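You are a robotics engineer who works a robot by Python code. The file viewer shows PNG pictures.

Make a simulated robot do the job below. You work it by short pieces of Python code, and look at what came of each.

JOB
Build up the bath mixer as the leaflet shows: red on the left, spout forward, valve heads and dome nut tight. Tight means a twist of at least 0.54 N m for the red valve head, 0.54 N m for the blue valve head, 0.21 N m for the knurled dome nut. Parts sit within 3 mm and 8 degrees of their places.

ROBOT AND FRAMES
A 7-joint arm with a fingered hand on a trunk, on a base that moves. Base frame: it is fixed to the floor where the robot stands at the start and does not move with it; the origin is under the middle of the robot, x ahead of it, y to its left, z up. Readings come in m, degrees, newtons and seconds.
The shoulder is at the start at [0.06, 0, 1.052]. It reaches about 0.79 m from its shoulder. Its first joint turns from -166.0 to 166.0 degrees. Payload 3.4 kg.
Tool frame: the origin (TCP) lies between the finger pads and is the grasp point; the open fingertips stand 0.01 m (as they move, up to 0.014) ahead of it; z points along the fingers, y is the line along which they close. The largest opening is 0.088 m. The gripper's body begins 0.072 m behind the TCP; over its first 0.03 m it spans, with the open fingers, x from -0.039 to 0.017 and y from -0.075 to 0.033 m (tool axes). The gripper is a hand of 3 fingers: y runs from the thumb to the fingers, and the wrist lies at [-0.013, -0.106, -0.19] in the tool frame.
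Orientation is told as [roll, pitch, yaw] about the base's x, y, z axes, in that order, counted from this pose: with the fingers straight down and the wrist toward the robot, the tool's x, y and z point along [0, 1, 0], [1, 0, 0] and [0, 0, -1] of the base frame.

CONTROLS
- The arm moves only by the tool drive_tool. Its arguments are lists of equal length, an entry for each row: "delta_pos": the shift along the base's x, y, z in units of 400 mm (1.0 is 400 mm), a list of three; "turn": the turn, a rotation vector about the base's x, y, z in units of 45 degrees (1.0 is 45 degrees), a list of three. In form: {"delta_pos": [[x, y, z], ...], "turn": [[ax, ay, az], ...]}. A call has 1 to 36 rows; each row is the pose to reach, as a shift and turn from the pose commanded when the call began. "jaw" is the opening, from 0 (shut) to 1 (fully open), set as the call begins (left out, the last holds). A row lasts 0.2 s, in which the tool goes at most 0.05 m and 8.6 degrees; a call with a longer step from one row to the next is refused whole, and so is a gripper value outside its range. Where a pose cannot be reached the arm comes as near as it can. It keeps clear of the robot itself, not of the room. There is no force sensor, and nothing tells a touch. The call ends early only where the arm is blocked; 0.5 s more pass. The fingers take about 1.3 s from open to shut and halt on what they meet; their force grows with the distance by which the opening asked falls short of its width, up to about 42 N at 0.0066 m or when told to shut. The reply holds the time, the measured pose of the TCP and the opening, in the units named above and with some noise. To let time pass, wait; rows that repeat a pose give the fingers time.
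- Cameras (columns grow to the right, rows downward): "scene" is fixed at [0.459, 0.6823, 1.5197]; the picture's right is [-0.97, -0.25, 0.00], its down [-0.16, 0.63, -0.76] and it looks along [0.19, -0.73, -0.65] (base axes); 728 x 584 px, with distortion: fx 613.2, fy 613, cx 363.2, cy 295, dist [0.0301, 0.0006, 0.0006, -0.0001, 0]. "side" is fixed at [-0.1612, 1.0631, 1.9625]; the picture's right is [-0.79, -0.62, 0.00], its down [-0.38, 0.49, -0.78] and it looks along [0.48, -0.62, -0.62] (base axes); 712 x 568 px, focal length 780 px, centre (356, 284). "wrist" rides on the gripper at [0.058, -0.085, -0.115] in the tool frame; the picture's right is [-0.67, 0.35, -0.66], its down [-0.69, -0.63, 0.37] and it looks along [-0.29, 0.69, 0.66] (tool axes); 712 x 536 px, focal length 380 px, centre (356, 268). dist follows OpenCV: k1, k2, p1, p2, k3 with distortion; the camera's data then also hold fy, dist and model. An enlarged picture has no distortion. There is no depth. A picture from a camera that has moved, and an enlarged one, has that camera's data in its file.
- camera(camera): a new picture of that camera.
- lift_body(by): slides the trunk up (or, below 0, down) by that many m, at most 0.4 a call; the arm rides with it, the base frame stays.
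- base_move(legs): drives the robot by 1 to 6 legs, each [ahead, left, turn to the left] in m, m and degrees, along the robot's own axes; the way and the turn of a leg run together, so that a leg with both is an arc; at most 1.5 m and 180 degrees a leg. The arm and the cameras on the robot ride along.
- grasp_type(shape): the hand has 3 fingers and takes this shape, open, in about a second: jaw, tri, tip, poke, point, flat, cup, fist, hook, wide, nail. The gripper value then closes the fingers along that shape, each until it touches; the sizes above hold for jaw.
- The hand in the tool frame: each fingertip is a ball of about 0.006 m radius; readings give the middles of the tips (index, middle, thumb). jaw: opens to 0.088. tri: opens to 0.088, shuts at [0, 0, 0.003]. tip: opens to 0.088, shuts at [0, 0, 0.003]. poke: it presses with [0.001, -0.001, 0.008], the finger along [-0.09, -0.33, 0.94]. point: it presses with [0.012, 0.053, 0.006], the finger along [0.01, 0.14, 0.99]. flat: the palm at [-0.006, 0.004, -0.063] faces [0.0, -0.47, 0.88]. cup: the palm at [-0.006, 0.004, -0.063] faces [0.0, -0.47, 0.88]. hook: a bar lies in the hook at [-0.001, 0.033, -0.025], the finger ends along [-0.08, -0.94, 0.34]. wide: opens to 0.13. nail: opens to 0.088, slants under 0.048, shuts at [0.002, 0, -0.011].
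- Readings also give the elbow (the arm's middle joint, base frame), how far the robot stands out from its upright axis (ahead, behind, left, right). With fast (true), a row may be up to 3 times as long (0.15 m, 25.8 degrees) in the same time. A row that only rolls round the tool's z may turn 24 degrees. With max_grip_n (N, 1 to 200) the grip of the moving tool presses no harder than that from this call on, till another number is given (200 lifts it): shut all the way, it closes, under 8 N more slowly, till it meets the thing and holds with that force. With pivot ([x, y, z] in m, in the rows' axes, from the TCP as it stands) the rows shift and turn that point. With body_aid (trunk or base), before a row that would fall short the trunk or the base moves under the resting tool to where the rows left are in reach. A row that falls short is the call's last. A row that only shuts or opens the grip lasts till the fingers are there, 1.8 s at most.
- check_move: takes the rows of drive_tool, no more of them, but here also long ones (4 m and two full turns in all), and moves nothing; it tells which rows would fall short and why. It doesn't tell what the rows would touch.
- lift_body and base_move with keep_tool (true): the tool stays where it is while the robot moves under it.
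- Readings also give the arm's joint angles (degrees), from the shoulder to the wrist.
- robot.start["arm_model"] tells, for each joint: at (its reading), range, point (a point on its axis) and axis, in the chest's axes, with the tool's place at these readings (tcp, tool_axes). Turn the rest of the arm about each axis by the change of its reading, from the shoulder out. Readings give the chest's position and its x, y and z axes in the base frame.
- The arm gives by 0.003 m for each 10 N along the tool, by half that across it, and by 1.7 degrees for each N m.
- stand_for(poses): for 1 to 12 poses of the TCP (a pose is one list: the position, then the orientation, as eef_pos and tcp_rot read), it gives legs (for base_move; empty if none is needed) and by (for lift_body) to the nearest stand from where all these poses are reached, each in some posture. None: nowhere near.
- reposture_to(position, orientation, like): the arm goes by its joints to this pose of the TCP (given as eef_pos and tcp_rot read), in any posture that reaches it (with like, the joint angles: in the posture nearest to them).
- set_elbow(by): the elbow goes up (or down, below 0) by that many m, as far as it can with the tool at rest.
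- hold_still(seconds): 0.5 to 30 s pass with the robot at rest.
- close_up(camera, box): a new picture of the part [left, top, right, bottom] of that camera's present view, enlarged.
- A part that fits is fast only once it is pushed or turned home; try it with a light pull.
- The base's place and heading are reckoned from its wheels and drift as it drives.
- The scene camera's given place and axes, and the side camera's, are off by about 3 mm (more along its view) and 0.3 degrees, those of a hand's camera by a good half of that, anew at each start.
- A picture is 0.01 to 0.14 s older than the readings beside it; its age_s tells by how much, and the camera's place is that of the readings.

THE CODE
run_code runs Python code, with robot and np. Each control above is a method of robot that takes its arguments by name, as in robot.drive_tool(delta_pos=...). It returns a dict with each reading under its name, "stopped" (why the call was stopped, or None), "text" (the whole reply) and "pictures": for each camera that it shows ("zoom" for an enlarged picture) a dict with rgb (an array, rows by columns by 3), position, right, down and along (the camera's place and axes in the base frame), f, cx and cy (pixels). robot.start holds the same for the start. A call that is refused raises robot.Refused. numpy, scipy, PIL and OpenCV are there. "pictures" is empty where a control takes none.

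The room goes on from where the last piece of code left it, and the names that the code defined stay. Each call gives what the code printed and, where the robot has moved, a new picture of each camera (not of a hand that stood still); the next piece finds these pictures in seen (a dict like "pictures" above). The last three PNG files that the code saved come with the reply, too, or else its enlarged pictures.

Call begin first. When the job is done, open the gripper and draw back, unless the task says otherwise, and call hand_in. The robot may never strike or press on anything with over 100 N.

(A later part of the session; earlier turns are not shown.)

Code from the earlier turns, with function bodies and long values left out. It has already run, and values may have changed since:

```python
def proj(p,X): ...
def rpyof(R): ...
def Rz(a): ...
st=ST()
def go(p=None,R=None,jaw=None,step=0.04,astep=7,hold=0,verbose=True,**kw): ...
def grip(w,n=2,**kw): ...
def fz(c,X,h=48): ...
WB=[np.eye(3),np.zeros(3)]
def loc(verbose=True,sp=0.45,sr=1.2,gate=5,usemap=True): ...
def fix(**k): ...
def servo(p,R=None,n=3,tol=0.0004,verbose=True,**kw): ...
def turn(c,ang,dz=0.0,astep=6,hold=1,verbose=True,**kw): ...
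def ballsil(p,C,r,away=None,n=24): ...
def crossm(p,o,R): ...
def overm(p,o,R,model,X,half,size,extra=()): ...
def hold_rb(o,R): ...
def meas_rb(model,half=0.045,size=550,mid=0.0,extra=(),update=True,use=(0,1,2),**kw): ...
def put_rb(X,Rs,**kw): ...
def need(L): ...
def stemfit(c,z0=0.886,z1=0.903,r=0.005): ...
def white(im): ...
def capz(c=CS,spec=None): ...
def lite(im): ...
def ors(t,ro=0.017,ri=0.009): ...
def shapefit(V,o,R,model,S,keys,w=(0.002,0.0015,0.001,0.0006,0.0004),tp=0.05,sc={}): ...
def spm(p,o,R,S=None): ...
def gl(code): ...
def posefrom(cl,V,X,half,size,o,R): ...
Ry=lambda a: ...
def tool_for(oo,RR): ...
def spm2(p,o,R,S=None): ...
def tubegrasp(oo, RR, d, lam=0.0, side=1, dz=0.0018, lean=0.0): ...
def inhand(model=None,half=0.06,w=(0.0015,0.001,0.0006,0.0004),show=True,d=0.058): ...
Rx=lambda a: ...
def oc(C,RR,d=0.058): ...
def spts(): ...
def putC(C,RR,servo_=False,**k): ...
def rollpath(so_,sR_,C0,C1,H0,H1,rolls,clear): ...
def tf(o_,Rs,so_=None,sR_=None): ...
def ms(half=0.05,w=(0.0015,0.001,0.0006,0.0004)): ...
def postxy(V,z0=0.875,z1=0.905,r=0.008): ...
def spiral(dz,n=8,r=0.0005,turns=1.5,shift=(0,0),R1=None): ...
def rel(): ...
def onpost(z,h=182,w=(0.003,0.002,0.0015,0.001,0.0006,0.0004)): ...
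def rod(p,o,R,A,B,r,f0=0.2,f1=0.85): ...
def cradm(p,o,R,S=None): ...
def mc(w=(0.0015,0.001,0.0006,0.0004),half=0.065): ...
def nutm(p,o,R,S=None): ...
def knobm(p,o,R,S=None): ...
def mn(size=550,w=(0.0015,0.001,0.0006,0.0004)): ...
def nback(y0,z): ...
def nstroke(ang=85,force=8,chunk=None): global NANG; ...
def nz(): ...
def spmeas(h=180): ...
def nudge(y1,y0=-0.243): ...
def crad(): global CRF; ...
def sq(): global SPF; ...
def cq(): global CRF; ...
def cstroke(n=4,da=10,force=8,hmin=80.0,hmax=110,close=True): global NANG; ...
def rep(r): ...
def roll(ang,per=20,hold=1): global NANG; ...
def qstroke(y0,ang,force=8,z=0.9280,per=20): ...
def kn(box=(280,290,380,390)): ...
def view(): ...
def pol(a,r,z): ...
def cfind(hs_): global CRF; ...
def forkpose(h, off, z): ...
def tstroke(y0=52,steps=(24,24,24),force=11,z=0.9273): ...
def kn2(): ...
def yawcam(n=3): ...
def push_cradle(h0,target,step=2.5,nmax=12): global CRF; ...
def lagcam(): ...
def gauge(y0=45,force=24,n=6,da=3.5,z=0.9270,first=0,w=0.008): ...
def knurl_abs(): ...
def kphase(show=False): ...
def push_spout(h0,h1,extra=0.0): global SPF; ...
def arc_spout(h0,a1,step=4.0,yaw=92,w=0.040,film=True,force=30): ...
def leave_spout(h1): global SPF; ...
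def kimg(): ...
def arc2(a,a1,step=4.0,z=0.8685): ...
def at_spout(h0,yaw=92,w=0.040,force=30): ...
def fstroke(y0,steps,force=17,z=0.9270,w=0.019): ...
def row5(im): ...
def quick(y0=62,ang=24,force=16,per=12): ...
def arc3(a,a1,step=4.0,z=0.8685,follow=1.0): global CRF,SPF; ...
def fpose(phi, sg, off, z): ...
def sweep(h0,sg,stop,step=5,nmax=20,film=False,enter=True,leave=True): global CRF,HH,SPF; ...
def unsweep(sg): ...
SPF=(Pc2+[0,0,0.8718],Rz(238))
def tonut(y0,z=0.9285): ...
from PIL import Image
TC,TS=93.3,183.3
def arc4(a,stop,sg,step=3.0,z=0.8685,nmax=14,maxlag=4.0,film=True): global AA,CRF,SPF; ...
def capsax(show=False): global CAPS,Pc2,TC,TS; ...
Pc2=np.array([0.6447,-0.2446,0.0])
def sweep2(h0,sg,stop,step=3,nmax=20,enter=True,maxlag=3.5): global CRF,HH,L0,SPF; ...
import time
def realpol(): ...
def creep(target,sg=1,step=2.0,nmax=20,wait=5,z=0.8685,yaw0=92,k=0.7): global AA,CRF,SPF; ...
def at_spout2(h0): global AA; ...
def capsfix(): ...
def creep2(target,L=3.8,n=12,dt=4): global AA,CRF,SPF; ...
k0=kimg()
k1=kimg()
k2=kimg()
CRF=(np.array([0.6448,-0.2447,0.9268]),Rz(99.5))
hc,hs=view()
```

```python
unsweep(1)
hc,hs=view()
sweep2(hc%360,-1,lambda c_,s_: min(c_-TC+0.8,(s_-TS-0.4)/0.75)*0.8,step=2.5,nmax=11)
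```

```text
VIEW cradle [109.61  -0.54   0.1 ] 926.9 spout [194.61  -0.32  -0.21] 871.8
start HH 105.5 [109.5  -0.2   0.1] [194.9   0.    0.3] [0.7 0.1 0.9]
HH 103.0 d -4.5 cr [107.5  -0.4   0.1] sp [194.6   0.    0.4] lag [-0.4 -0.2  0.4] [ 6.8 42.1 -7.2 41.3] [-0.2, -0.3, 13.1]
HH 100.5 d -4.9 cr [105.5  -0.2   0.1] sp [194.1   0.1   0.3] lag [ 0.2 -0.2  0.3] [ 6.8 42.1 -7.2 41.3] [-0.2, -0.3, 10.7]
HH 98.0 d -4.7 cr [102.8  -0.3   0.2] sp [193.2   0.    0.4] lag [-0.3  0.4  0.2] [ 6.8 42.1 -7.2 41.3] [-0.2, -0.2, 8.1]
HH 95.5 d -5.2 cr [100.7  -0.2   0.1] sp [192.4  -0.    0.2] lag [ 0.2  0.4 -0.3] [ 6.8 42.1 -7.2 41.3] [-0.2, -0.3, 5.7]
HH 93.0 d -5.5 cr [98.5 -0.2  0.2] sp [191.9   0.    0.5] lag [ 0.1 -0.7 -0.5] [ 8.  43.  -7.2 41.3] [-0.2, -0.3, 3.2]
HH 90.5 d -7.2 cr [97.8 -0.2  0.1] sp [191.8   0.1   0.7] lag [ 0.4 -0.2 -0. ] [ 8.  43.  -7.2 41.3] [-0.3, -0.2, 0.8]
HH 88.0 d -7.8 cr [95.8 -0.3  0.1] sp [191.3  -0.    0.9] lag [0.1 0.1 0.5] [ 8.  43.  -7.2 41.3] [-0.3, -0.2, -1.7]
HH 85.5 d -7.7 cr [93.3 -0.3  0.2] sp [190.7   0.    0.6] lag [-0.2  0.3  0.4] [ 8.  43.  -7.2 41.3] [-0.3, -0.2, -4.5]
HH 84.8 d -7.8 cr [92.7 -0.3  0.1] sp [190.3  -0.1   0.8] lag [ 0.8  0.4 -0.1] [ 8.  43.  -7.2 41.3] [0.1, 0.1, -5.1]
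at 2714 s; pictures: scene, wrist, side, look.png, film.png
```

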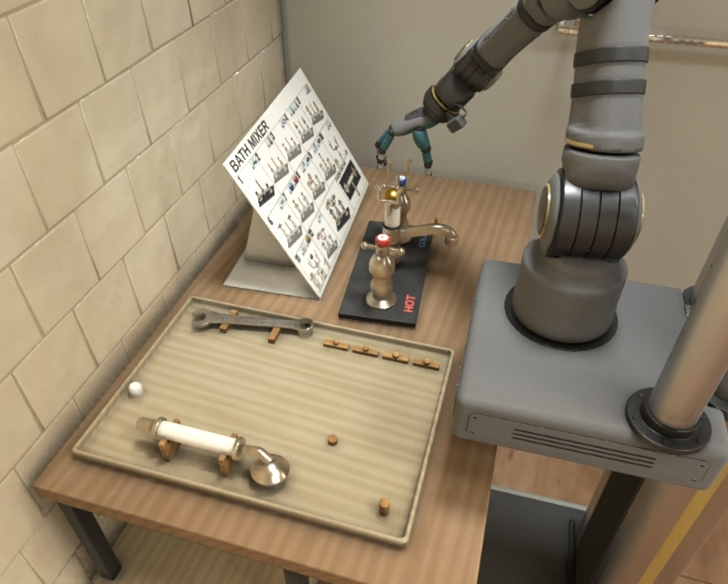

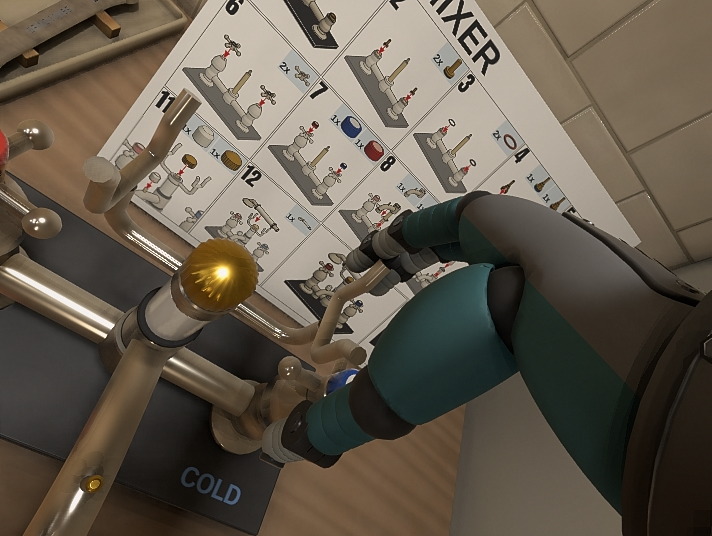

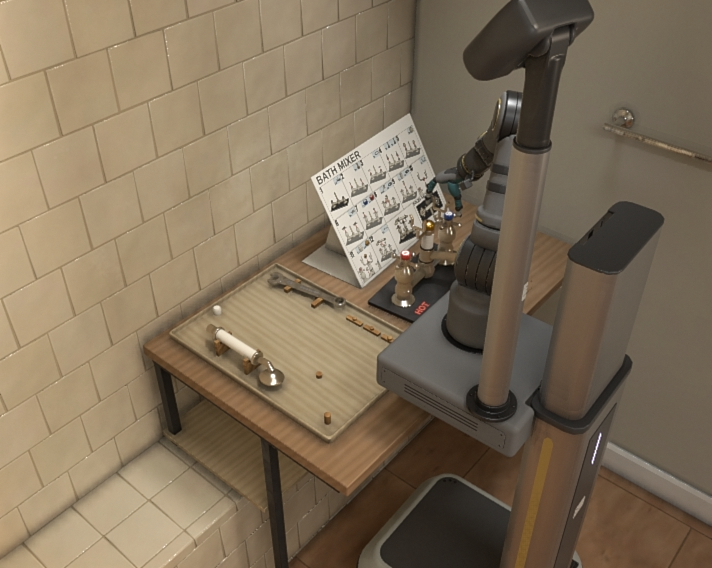

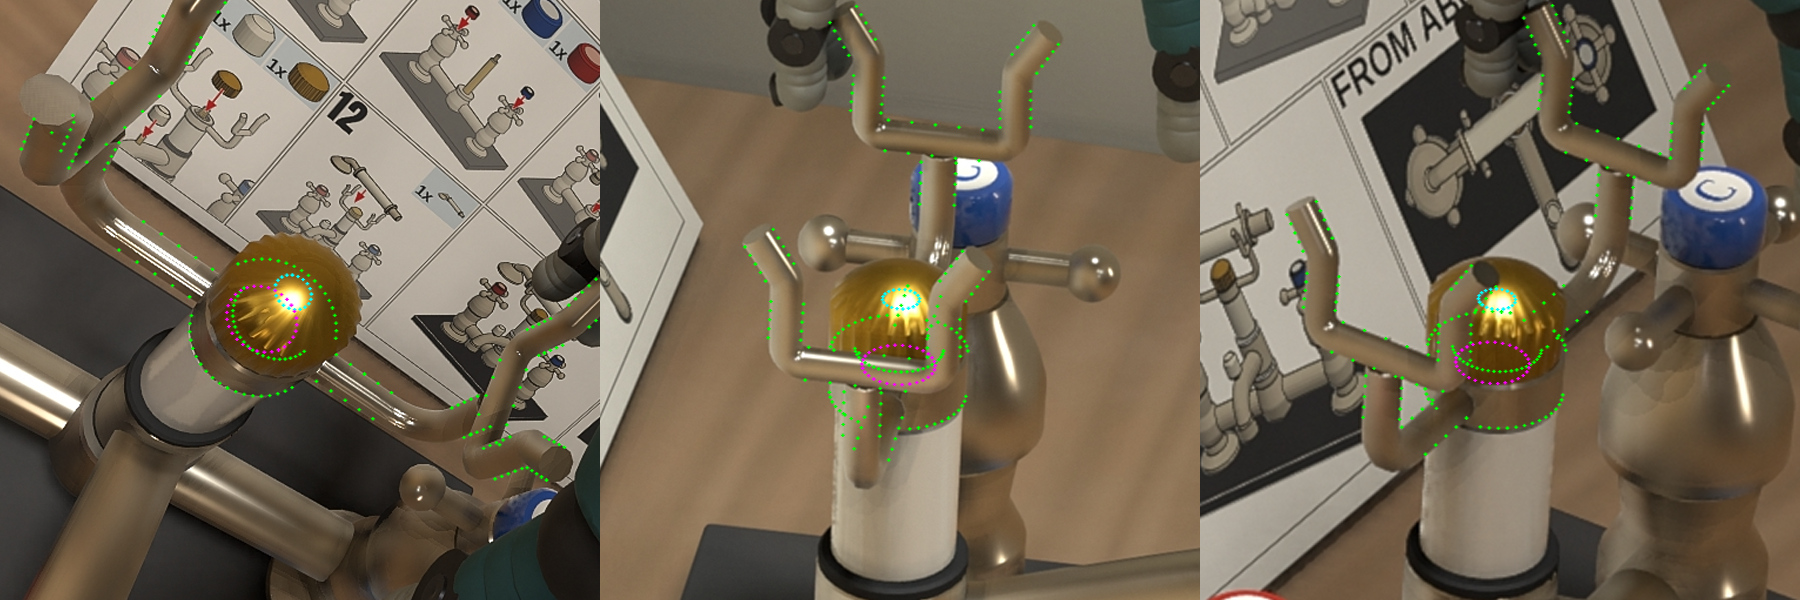

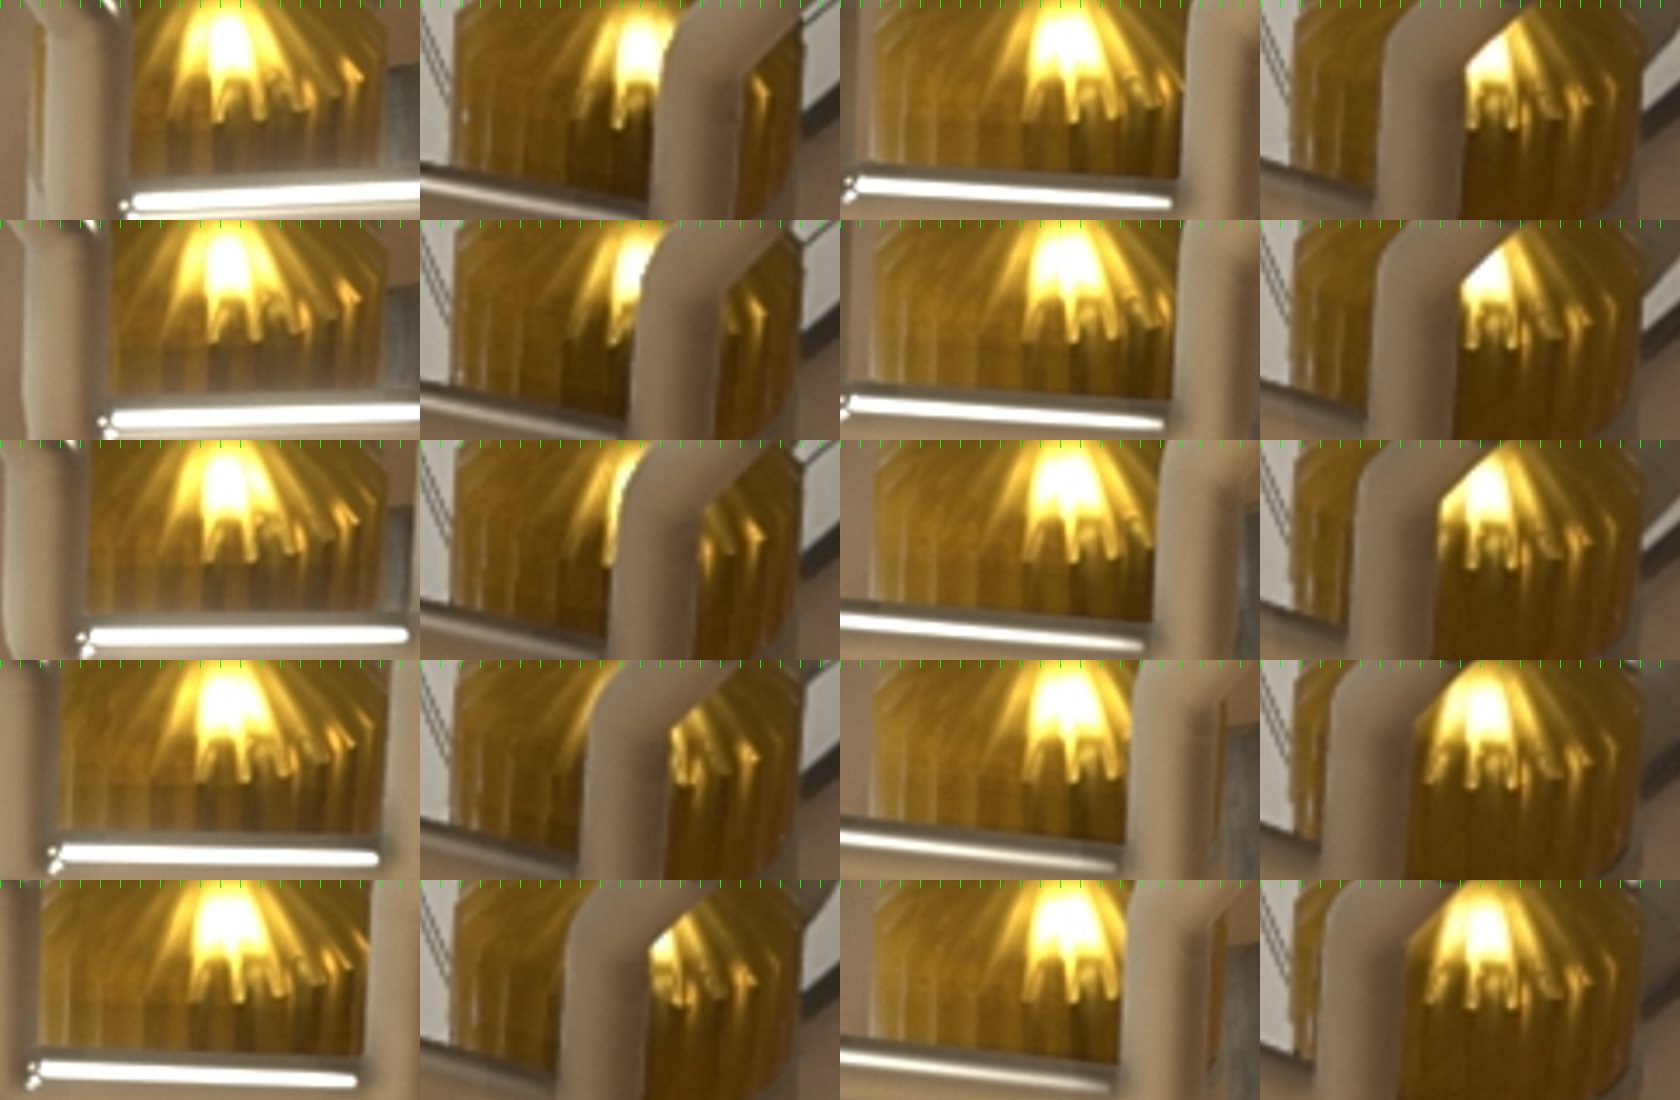

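```python
unsweep(-1)
hc,hs=view()
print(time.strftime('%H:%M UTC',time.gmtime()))
at_spout(hs)
AA=hs-3.5;go(pol(AA,0.092,0.8685),step=0.003,hold=1,verbose=False);loc(verbose=False)
def creepC(stop,L=3.8,n=12,dt=3,ims=None):
    global AA,CRF,SPF
    rp=realpol();ims=[kimg()]
    for i in range(n):
        lag=-(AA-realpol())*1.606
        if lag<L-0.3:
            AA-=min(1.2,(L-lag)/1.606);go(pol(AA,0.092,0.8685),step=0.003,hold=1,verbose=False)
        loc(verbose=False);lag=-(AA-realpol())*1.606
        if lag>2: st.last=robot.hold_still(seconds=dt);loc(verbose=False);lag=-(AA-realpol())*1.606
        d=realpol()-rp;rp+=d
        if i>3: CRF=(CRF[0],Rz(d*0.7)@CRF[1]);SPF=(SPF[0],Rz(d*0.7)@SPF[1])
        e,_=cq();s,_=sq()
        print('pol %.1f'%AA,'cr',np.round(e,1),'sp',np.round(s,1),'lag %.1f'%lag,'thumb',np.round(np.array(st.last['fingertips'])[2]*1e3,1),'t %.0f'%st.last['time_s'],capsfix() if i%4==3 else '')
        if i%3==2: ims.append(kimg())
        if stop(e[0]%360,s[0]): break
    Image.fromarray(np.vstack(ims[:6])).save('film.png')
creepC(lambda c_,s_: s_<TS+0.6,n=11)
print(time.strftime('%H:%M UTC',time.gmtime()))
```

```text
VIEW cradle [92.6  -0.38  0.17] 926.9 spout [190.35  -0.01   0.41] 871.9
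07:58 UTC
servo 1 [ 554.1 -260.5  867.9] [ 0.18 -0.15 92.42] open 0.039 q [78.7, 46.4, 23.9, 95.8, 0.8, 73.4, -149.6]
pol 185.6 cr [92.6 -0.3  0.1] sp [190.   -0.9   0.2] lag 0.5 thumb [ -0.8 -26.8   1.9] t 2729 
pol 184.4 cr [92.6 -0.3  0.1] sp [190.1   0.8   2.1] lag 0.9 thumb [ -0.8 -26.8   1.9] t 2730 
pol 183.2 cr [92.6 -0.3  0.1] sp [190.2   1.7   2.8] lag 1.4 thumb [ -0.8 -26.8   1.9] t 2730 
pol 182.0 cr [92.6 -0.4  0.2] sp [189.2   2.8   6. ] lag 1.9 thumb [ -0.5 -27.4   2.4] t 2731 (array([ 638.9, -144.3,  650.4, -343.2]), np.float64(93.33))
pol 180.9 cr [92.5 -0.5  0.3] sp [189.4   3.2   6.6] lag 1.9 thumb [ -0.3 -29.7   2.7] t 2731 
pol 179.7 cr [92.1 -0.6  0.5] sp [189.    1.8   3.7] lag 4.2 thumb [ -0.6 -27.7   1.7] t 2735 
pol 179.7 cr [91.8 -0.3  0.2] sp [188.6   2.5   5.4] lag 4.2 thumb [ -0.6 -27.7   1.7] t 2738 
pol 179.7 cr [91.7 -0.3  0.3] sp [188.3   2.8   6.3] lag 3.8 thumb [ -0.6 -27.7   1.7] t 2741 (array([ 638.9, -144.3,  650.4, -343.1]), np.float64(93.32))
pol 179.7 cr [91.7 -0.6  0.4] sp [188.7   2.    3.6] lag 3.7 thumb [  0.2 -26.1   2.9] t 2744 
pol 179.7 cr [91.6 -1.1  0.3] sp [187.8   2.3   7.7] lag 3.7 thumb [  0.6 -27.5   1.7] t 2747 
pol 179.7 cr [91.6 -1.   0.3] sp [188.7   1.9   4. ] lag 3.7 thumb [  0. -27.   3.] t 2750 
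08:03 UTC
at 2750 s; pictures: scene, wrist, side, look.png, film.png
```

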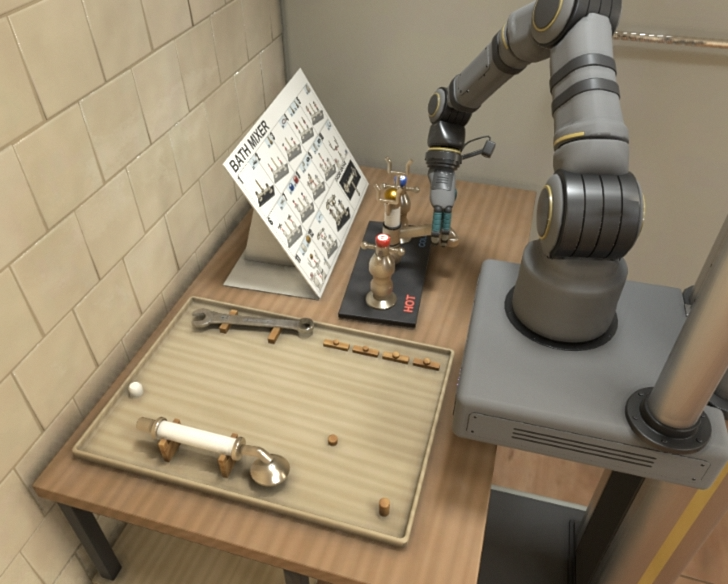

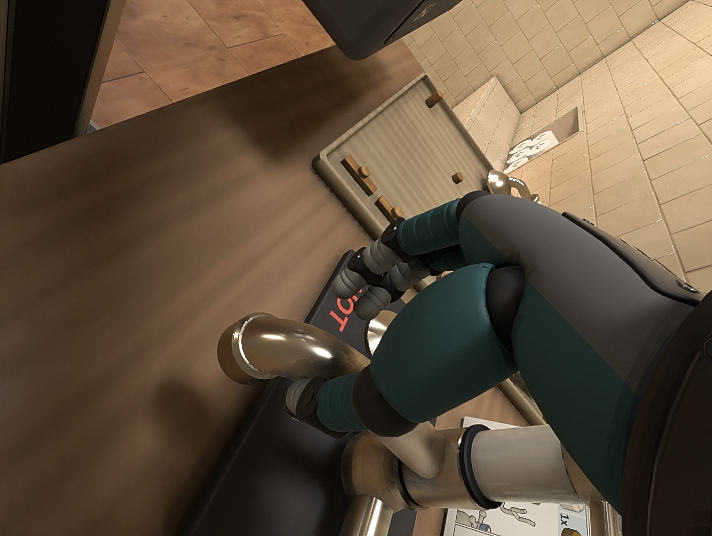

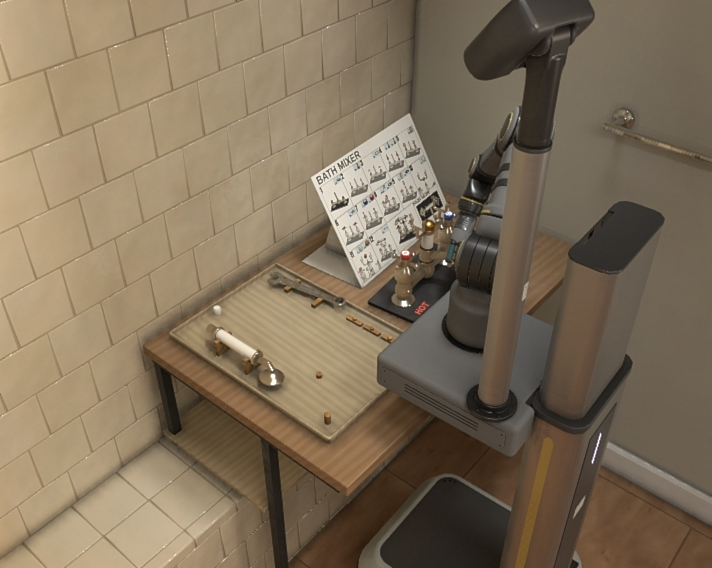

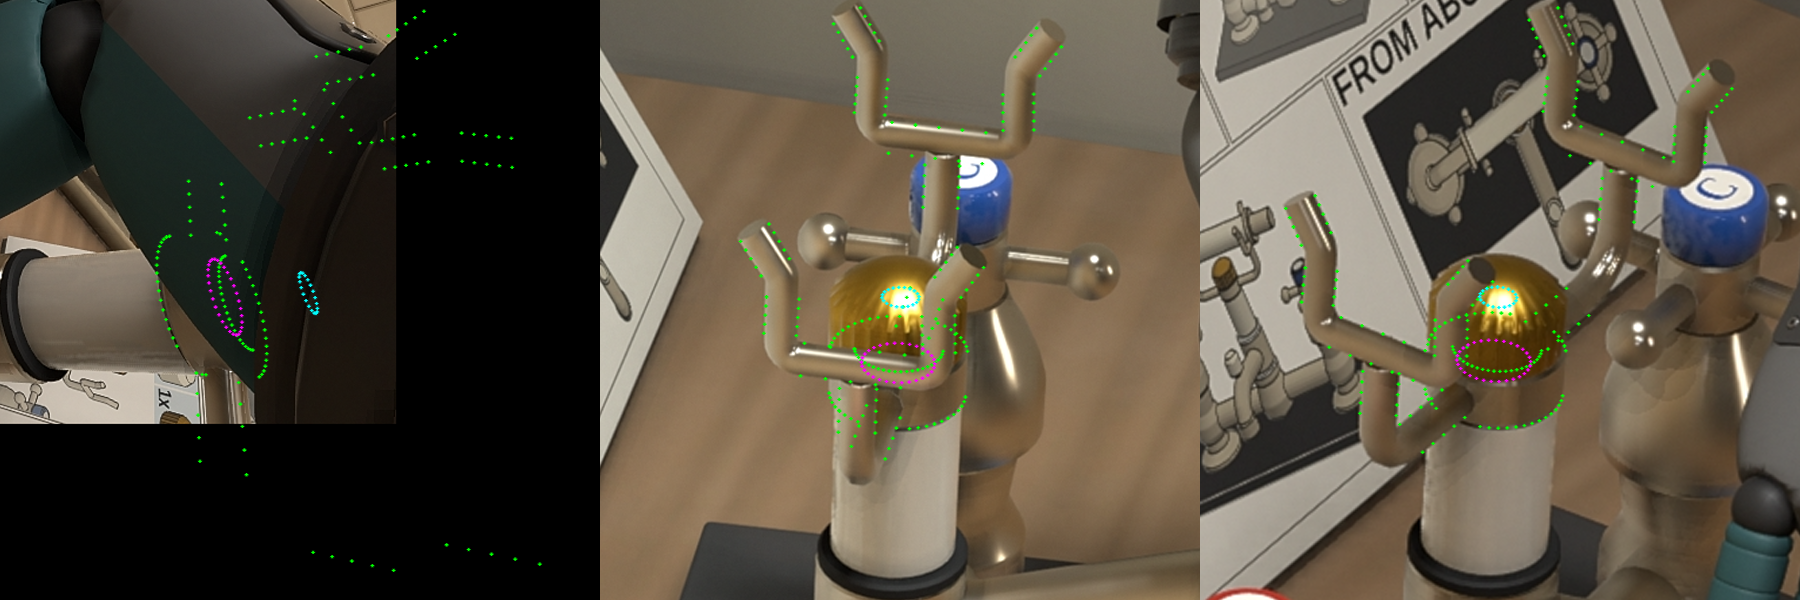

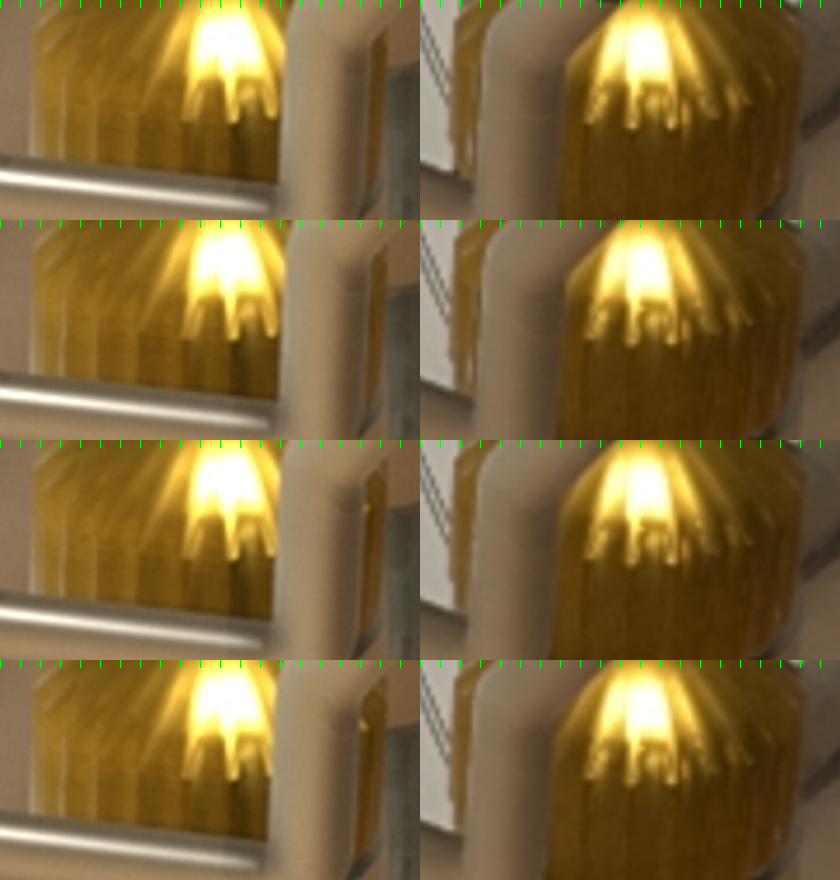

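```python
t0=time.time()
def rpol(r):
    q=WB[0]@np.array(r['eef_pos'])+WB[1]-Pc2;return np.degrees(np.arctan2(q[1],q[0]))%360
def creepR(n,L=4.6,dt=10):
    global AA
    for i in range(n):
        r=robot.hold_still(seconds=dt);r2=robot.hold_still(seconds=0.5);st.last=r2
        rp=(rpol(r)+rpol(r2))/2;lag=(rp-AA)*1.606
        print('AA %.2f real %.2f lag %.1f t %.0f wall %.0f'%(AA,rp,lag,r2['time_s'],time.time()-t0),np.round(np.array(r2['fingertips'])[2]*1e3,1))
        if lag<L-0.2 and i<n-1:
            AA-=min(0.6,(L-lag)/1.606);go(pol(AA,0.092,0.8685),step=0.003,verbose=False)
creepR(6)
e,_=cq();print(np.round(e,1),time.time()-t0)
```

```text
AA 179.70 real 181.73 lag 3.3 t 2761 wall 27 [  0. -27.   3.]
AA 179.10 real 181.45 lag 3.8 t 2772 wall 55 [  0. -27.   3.]
AA 178.58 real 181.09 lag 4.0 t 2783 wall 84 [  0.4 -26.7   3. ]
AA 178.22 real 180.78 lag 4.1 t 2794 wall 113 [  0.4 -26.7   3. ]
AA 177.91 real 180.62 lag 4.3 t 2804 wall 146 [  0.4 -26.7   3. ]
AA 177.76 real 180.62 lag 4.6 t 2815 wall 172 [  0.4 -26.7   3. ]
[90.4 -0.8  0.4] 183.45839381217957
at 2815 s; pictures: scene, wrist, side, look.png
```

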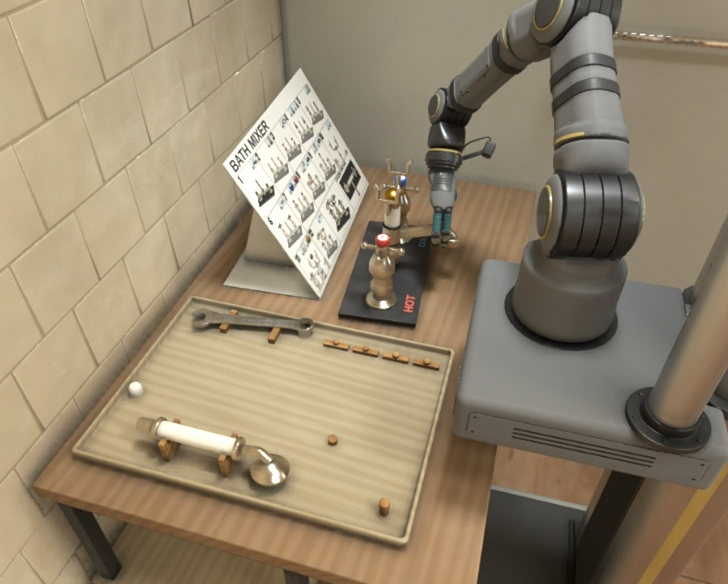

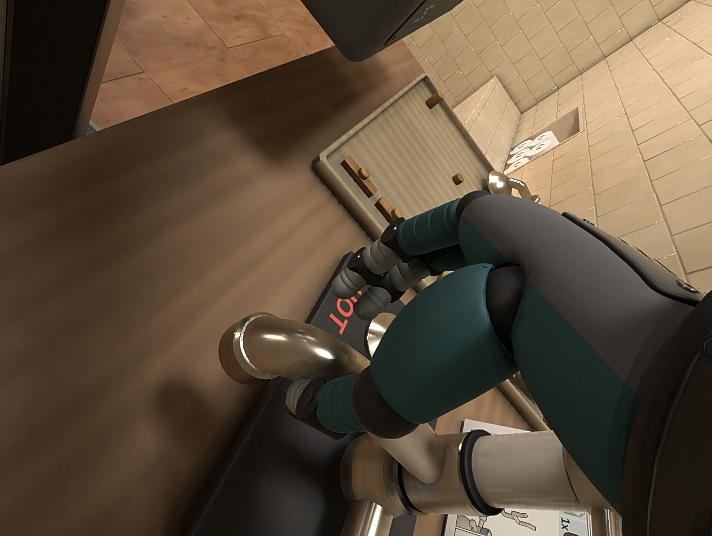

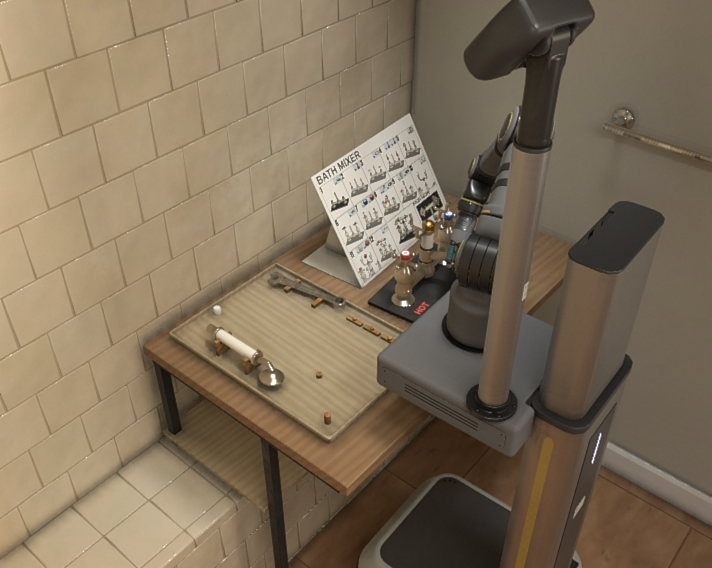

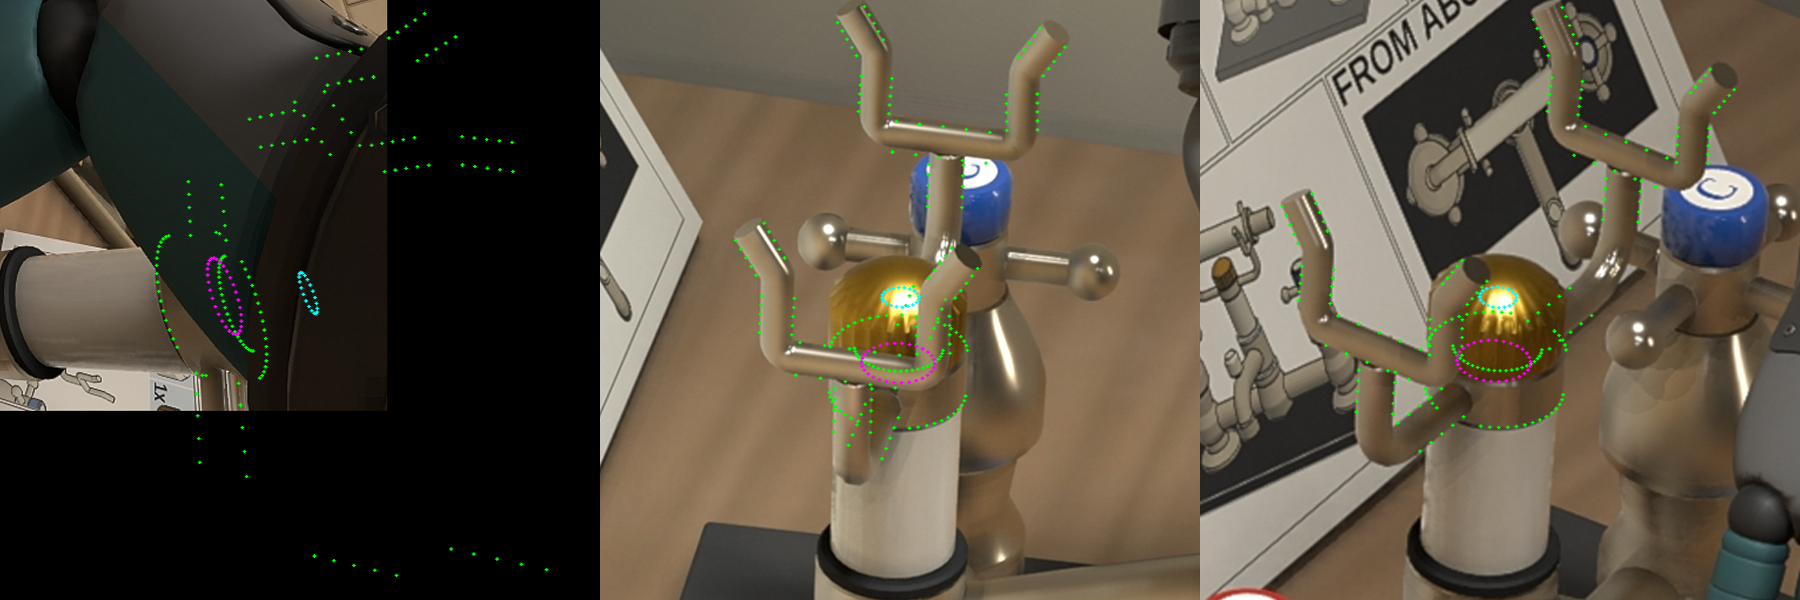

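```python
t0=time.time()
leave_spout(187)
SPF=(np.array([0.6446,-0.2445,0.872]),Rz(187.5))
go(pol(187,0.10,1.03),[0,0,60],verbose=False)
hc,hs=view()
sweep2(hc%360,1,lambda c_,s_: min(hc+26-c_,(10.5-(c_-s_+90))/0.7) if c_>hc+2 else 9,step=5,nmax=9)
print(time.time()-t0)
```

```text
free [-0.1 -0.2 -0.6] [0.2, -0.2, 92.5]
VIEW cradle [90.89 -0.62  0.43] 926.8 spout [188.48  -0.14   0.76] 872.0
start HH 94.8 [90.9 -0.4  0.4] [188.4  -0.1   0.5] [-0.6  0.2 -0.9]
HH 99.8 d 9.0 cr [90.8 -0.5  0.3] sp [188.7  -0.1   1. ] lag [ 0.6 -0.2 -0.2] [ 6.7 41.2 -6.6 42.1] [0.1, -0.3, 9.8]
HH 104.8 d 12.2 cr [92.6 -0.4  0.4] sp [188.8  -0.2   0.6] lag [ 0.8 -0.2  0.6] [ 6.7 41.2 -6.9 42.3] [0.0, -0.4, 14.7]
HH 109.8 d 11.9 cr [98.  -0.4  0.3] sp [191.3   0.5   0.3] lag [-0.1  0.2 -0.1] [ 6.7 41.2 -6.9 42.3] [0.3, -0.5, 20.0]
HH 114.8 d 11.6 cr [103.3  -0.4   0.2] sp [192.1  -0.    0.8] lag [-0.2  0.6 -0.4] [ 7.1 42.4 -6.9 42.3] [0.3, -0.2, 25.1]
HH 119.8 d 12.5 cr [107.4  -0.3   0.4] sp [193.   -0.2   0.9] lag [ 0.4  1.3 -0.6] [ 7.  40.6 -6.9 42.3] [0.2, -0.3, 29.8]
HH 124.8 d 13.4 cr [111.4  -0.3   0.1] sp [194.    0.2   0.8] lag [ 1.2 -0.1 -0.8] [ 7.  40.6 -6.9 42.3] [0.3, -0.3, 35.0]
HH 129.3 d 13.1 cr [116.1  -0.3   0.1] sp [195.2   0.1   0.4] lag [ 1.5  0.6 -0.2] [ 7.  40.6 -6.9 42.3] [0.1, -0.6, 39.2]
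270.64473009109497
at 2835 s; pictures: scene, wrist, side, look.png, film.png
```

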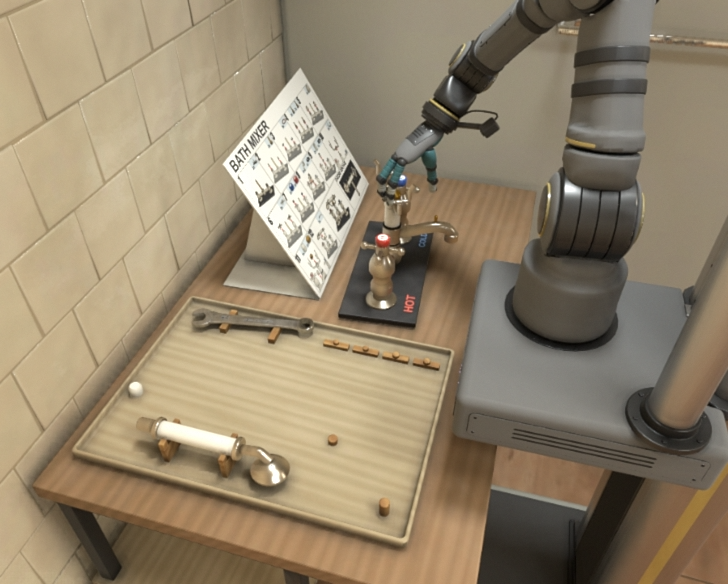

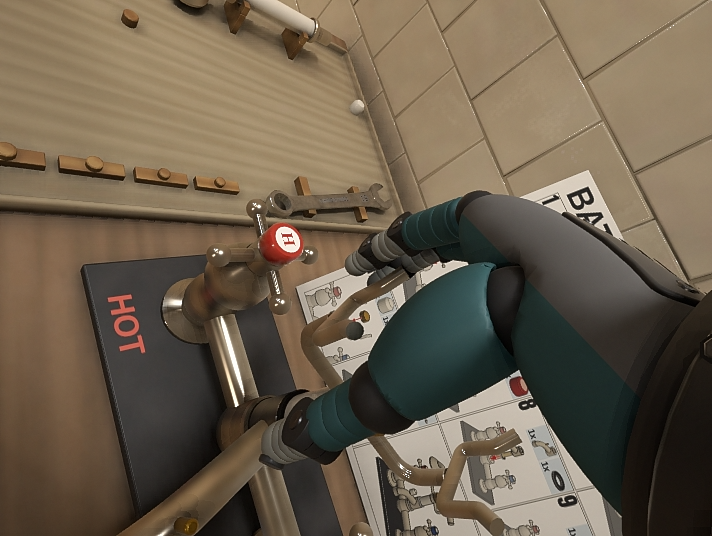

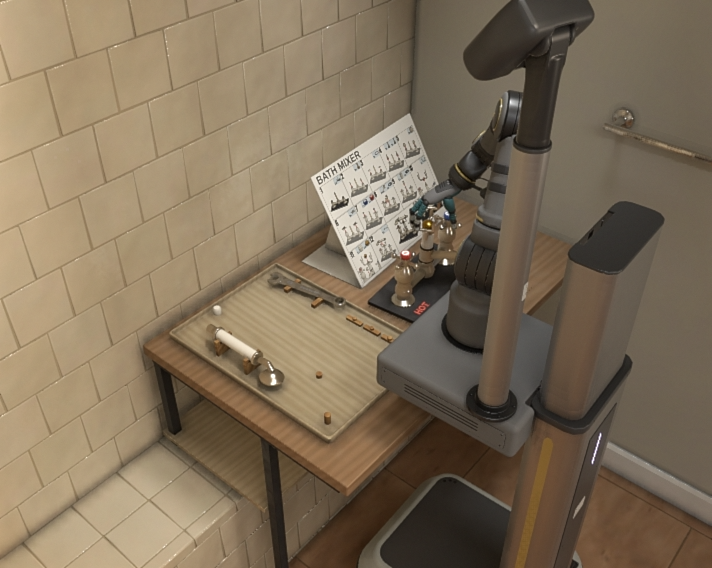

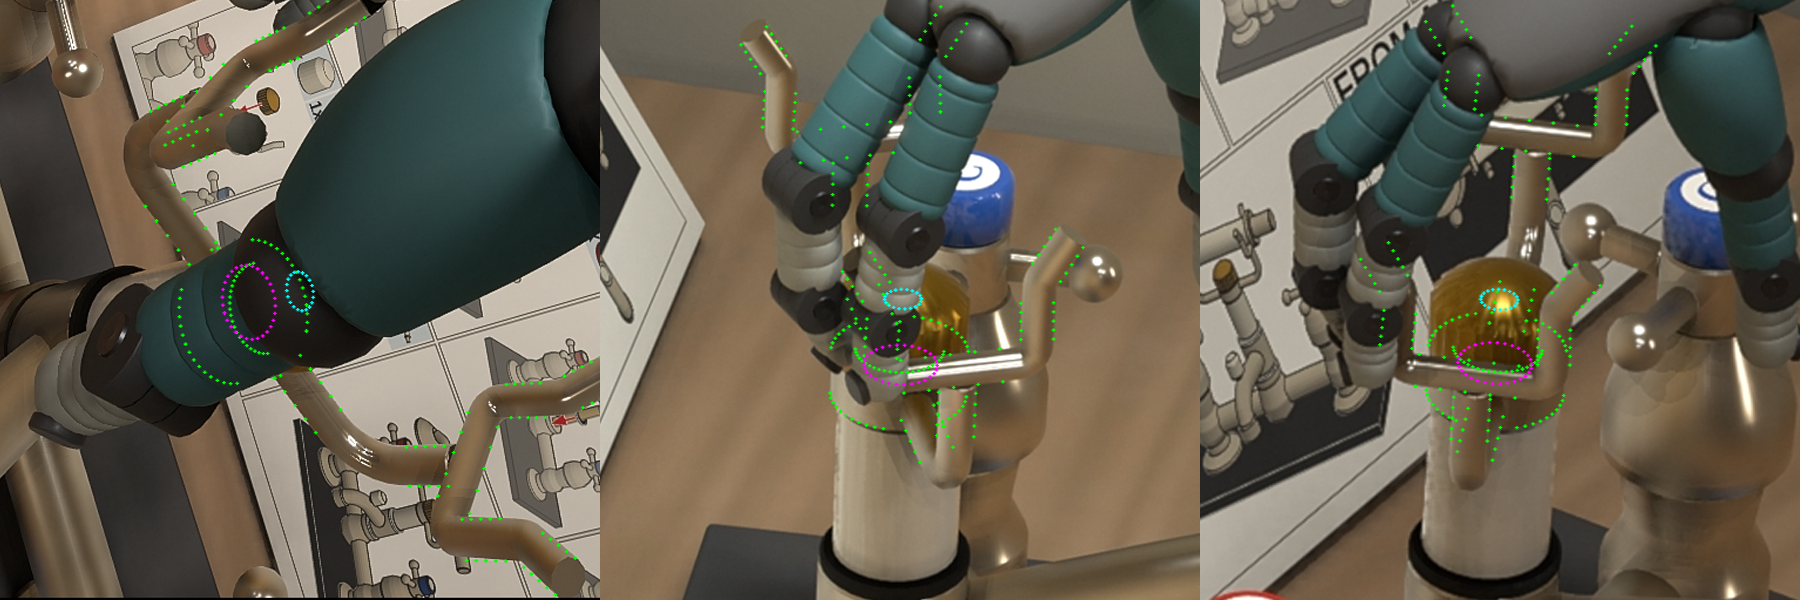

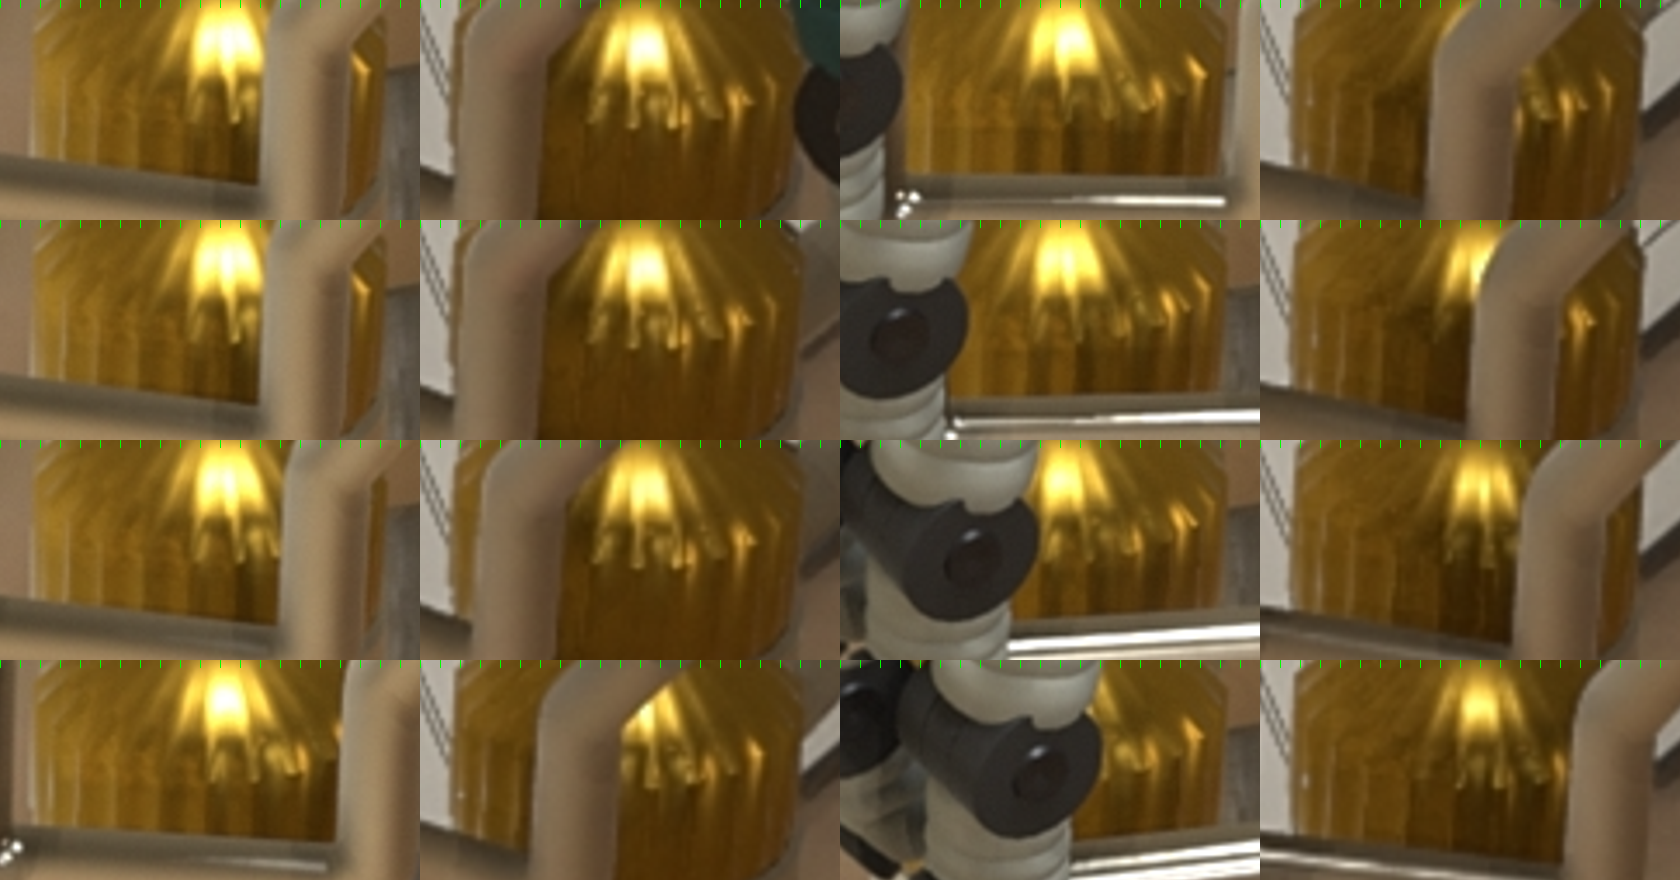

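```python
t0=time.time()
unsweep(1)
def kscene():
    X=Pc2+[0,0,0.936];out=[]
    for cam in ('scene','side'):
        p=fz(cam,X,48);u=np.ravel(proj(p,np.array([X])));s=p['f']*0.018/np.linalg.norm(p['position']-X)
        im=Image.fromarray(p['rgb']).resize((420,220),Image.BICUBIC,box=(u[0]-s,u[1]-0.3*s,u[0]+s,u[1]+0.75*s));a=np.array(im)[:,:,:3].copy();a[:8,::20]=[0,255,0];out.append(a)
    return np.hstack(out)
def fstroke2(y0,steps,force=15,z=0.9272,w=0.019):
    if st.p[2]<0.99:
        fix(verbose=False);cur=rpyof(st.R)[2];turn(Pc2,(y0-cur)*0.5,astep=8,verbose=False,hold=0)
    tonut(y0,z);ims=[kscene()]
    r=grip(w,n=2,max_grip_n=force)
    for a in steps:
        r=roll(a,6.1);ims.append(kscene());t=np.array(r['fingertips'])
        print('yaw %.1f lag %.2f'%(r['tcp_rot'][2],r['tcp_rot'][2]-rpyof(st.R)[2]),'tipx',np.round(t[:,0]*1e3,1),'open',r['opening'])
        if abs(t[2,0])>0.0045: print('thumb rolls');break
    r=grip(0.036,n=3);ims.append(kscene())
    if len(ims)%2: ims.append(ims[-1]*0)
    k=len(ims)//2;Image.fromarray(np.hstack([np.vstack(ims[:k]),np.vstack(ims[k:])])).save('film.png')
go(pol(100,0.01,1.025),[0,0,50],verbose=False)
fstroke2(58,[6]*6)
loc(verbose=False);print(cq(),sq(),time.time()-t0)
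```

```text
yaw 52.1 lag 0.39 tipx [ 8.7 -7.7 -1.5] open 0.0199
yaw 46.3 lag 0.59 tipx [ 8.7 -8.1 -2.8] open 0.0212
yaw 40.1 lag 0.39 tipx [ 8.7 -6.8 -2.8] open 0.0208
yaw 34.3 lag 0.59 tipx [ 7.6 -8.  -3.4] open 0.0216
yaw 28.1 lag 0.39 tipx [ 8.1 -7.8 -3.4] open 0.0195
yaw 22.1 lag 0.39 tipx [ 6.9 -7.8 -2.3] open 0.02
(array([115.298 ,  -0.2498,   0.1566]), np.float64(0.926778208325209)) (array([193.2261,  -0.1125,   0.659 ]), np.float64(0.8716842953676573)) 100.63301825523376
at 2856 s; pictures: scene, wrist, side, film.png, look.png
```

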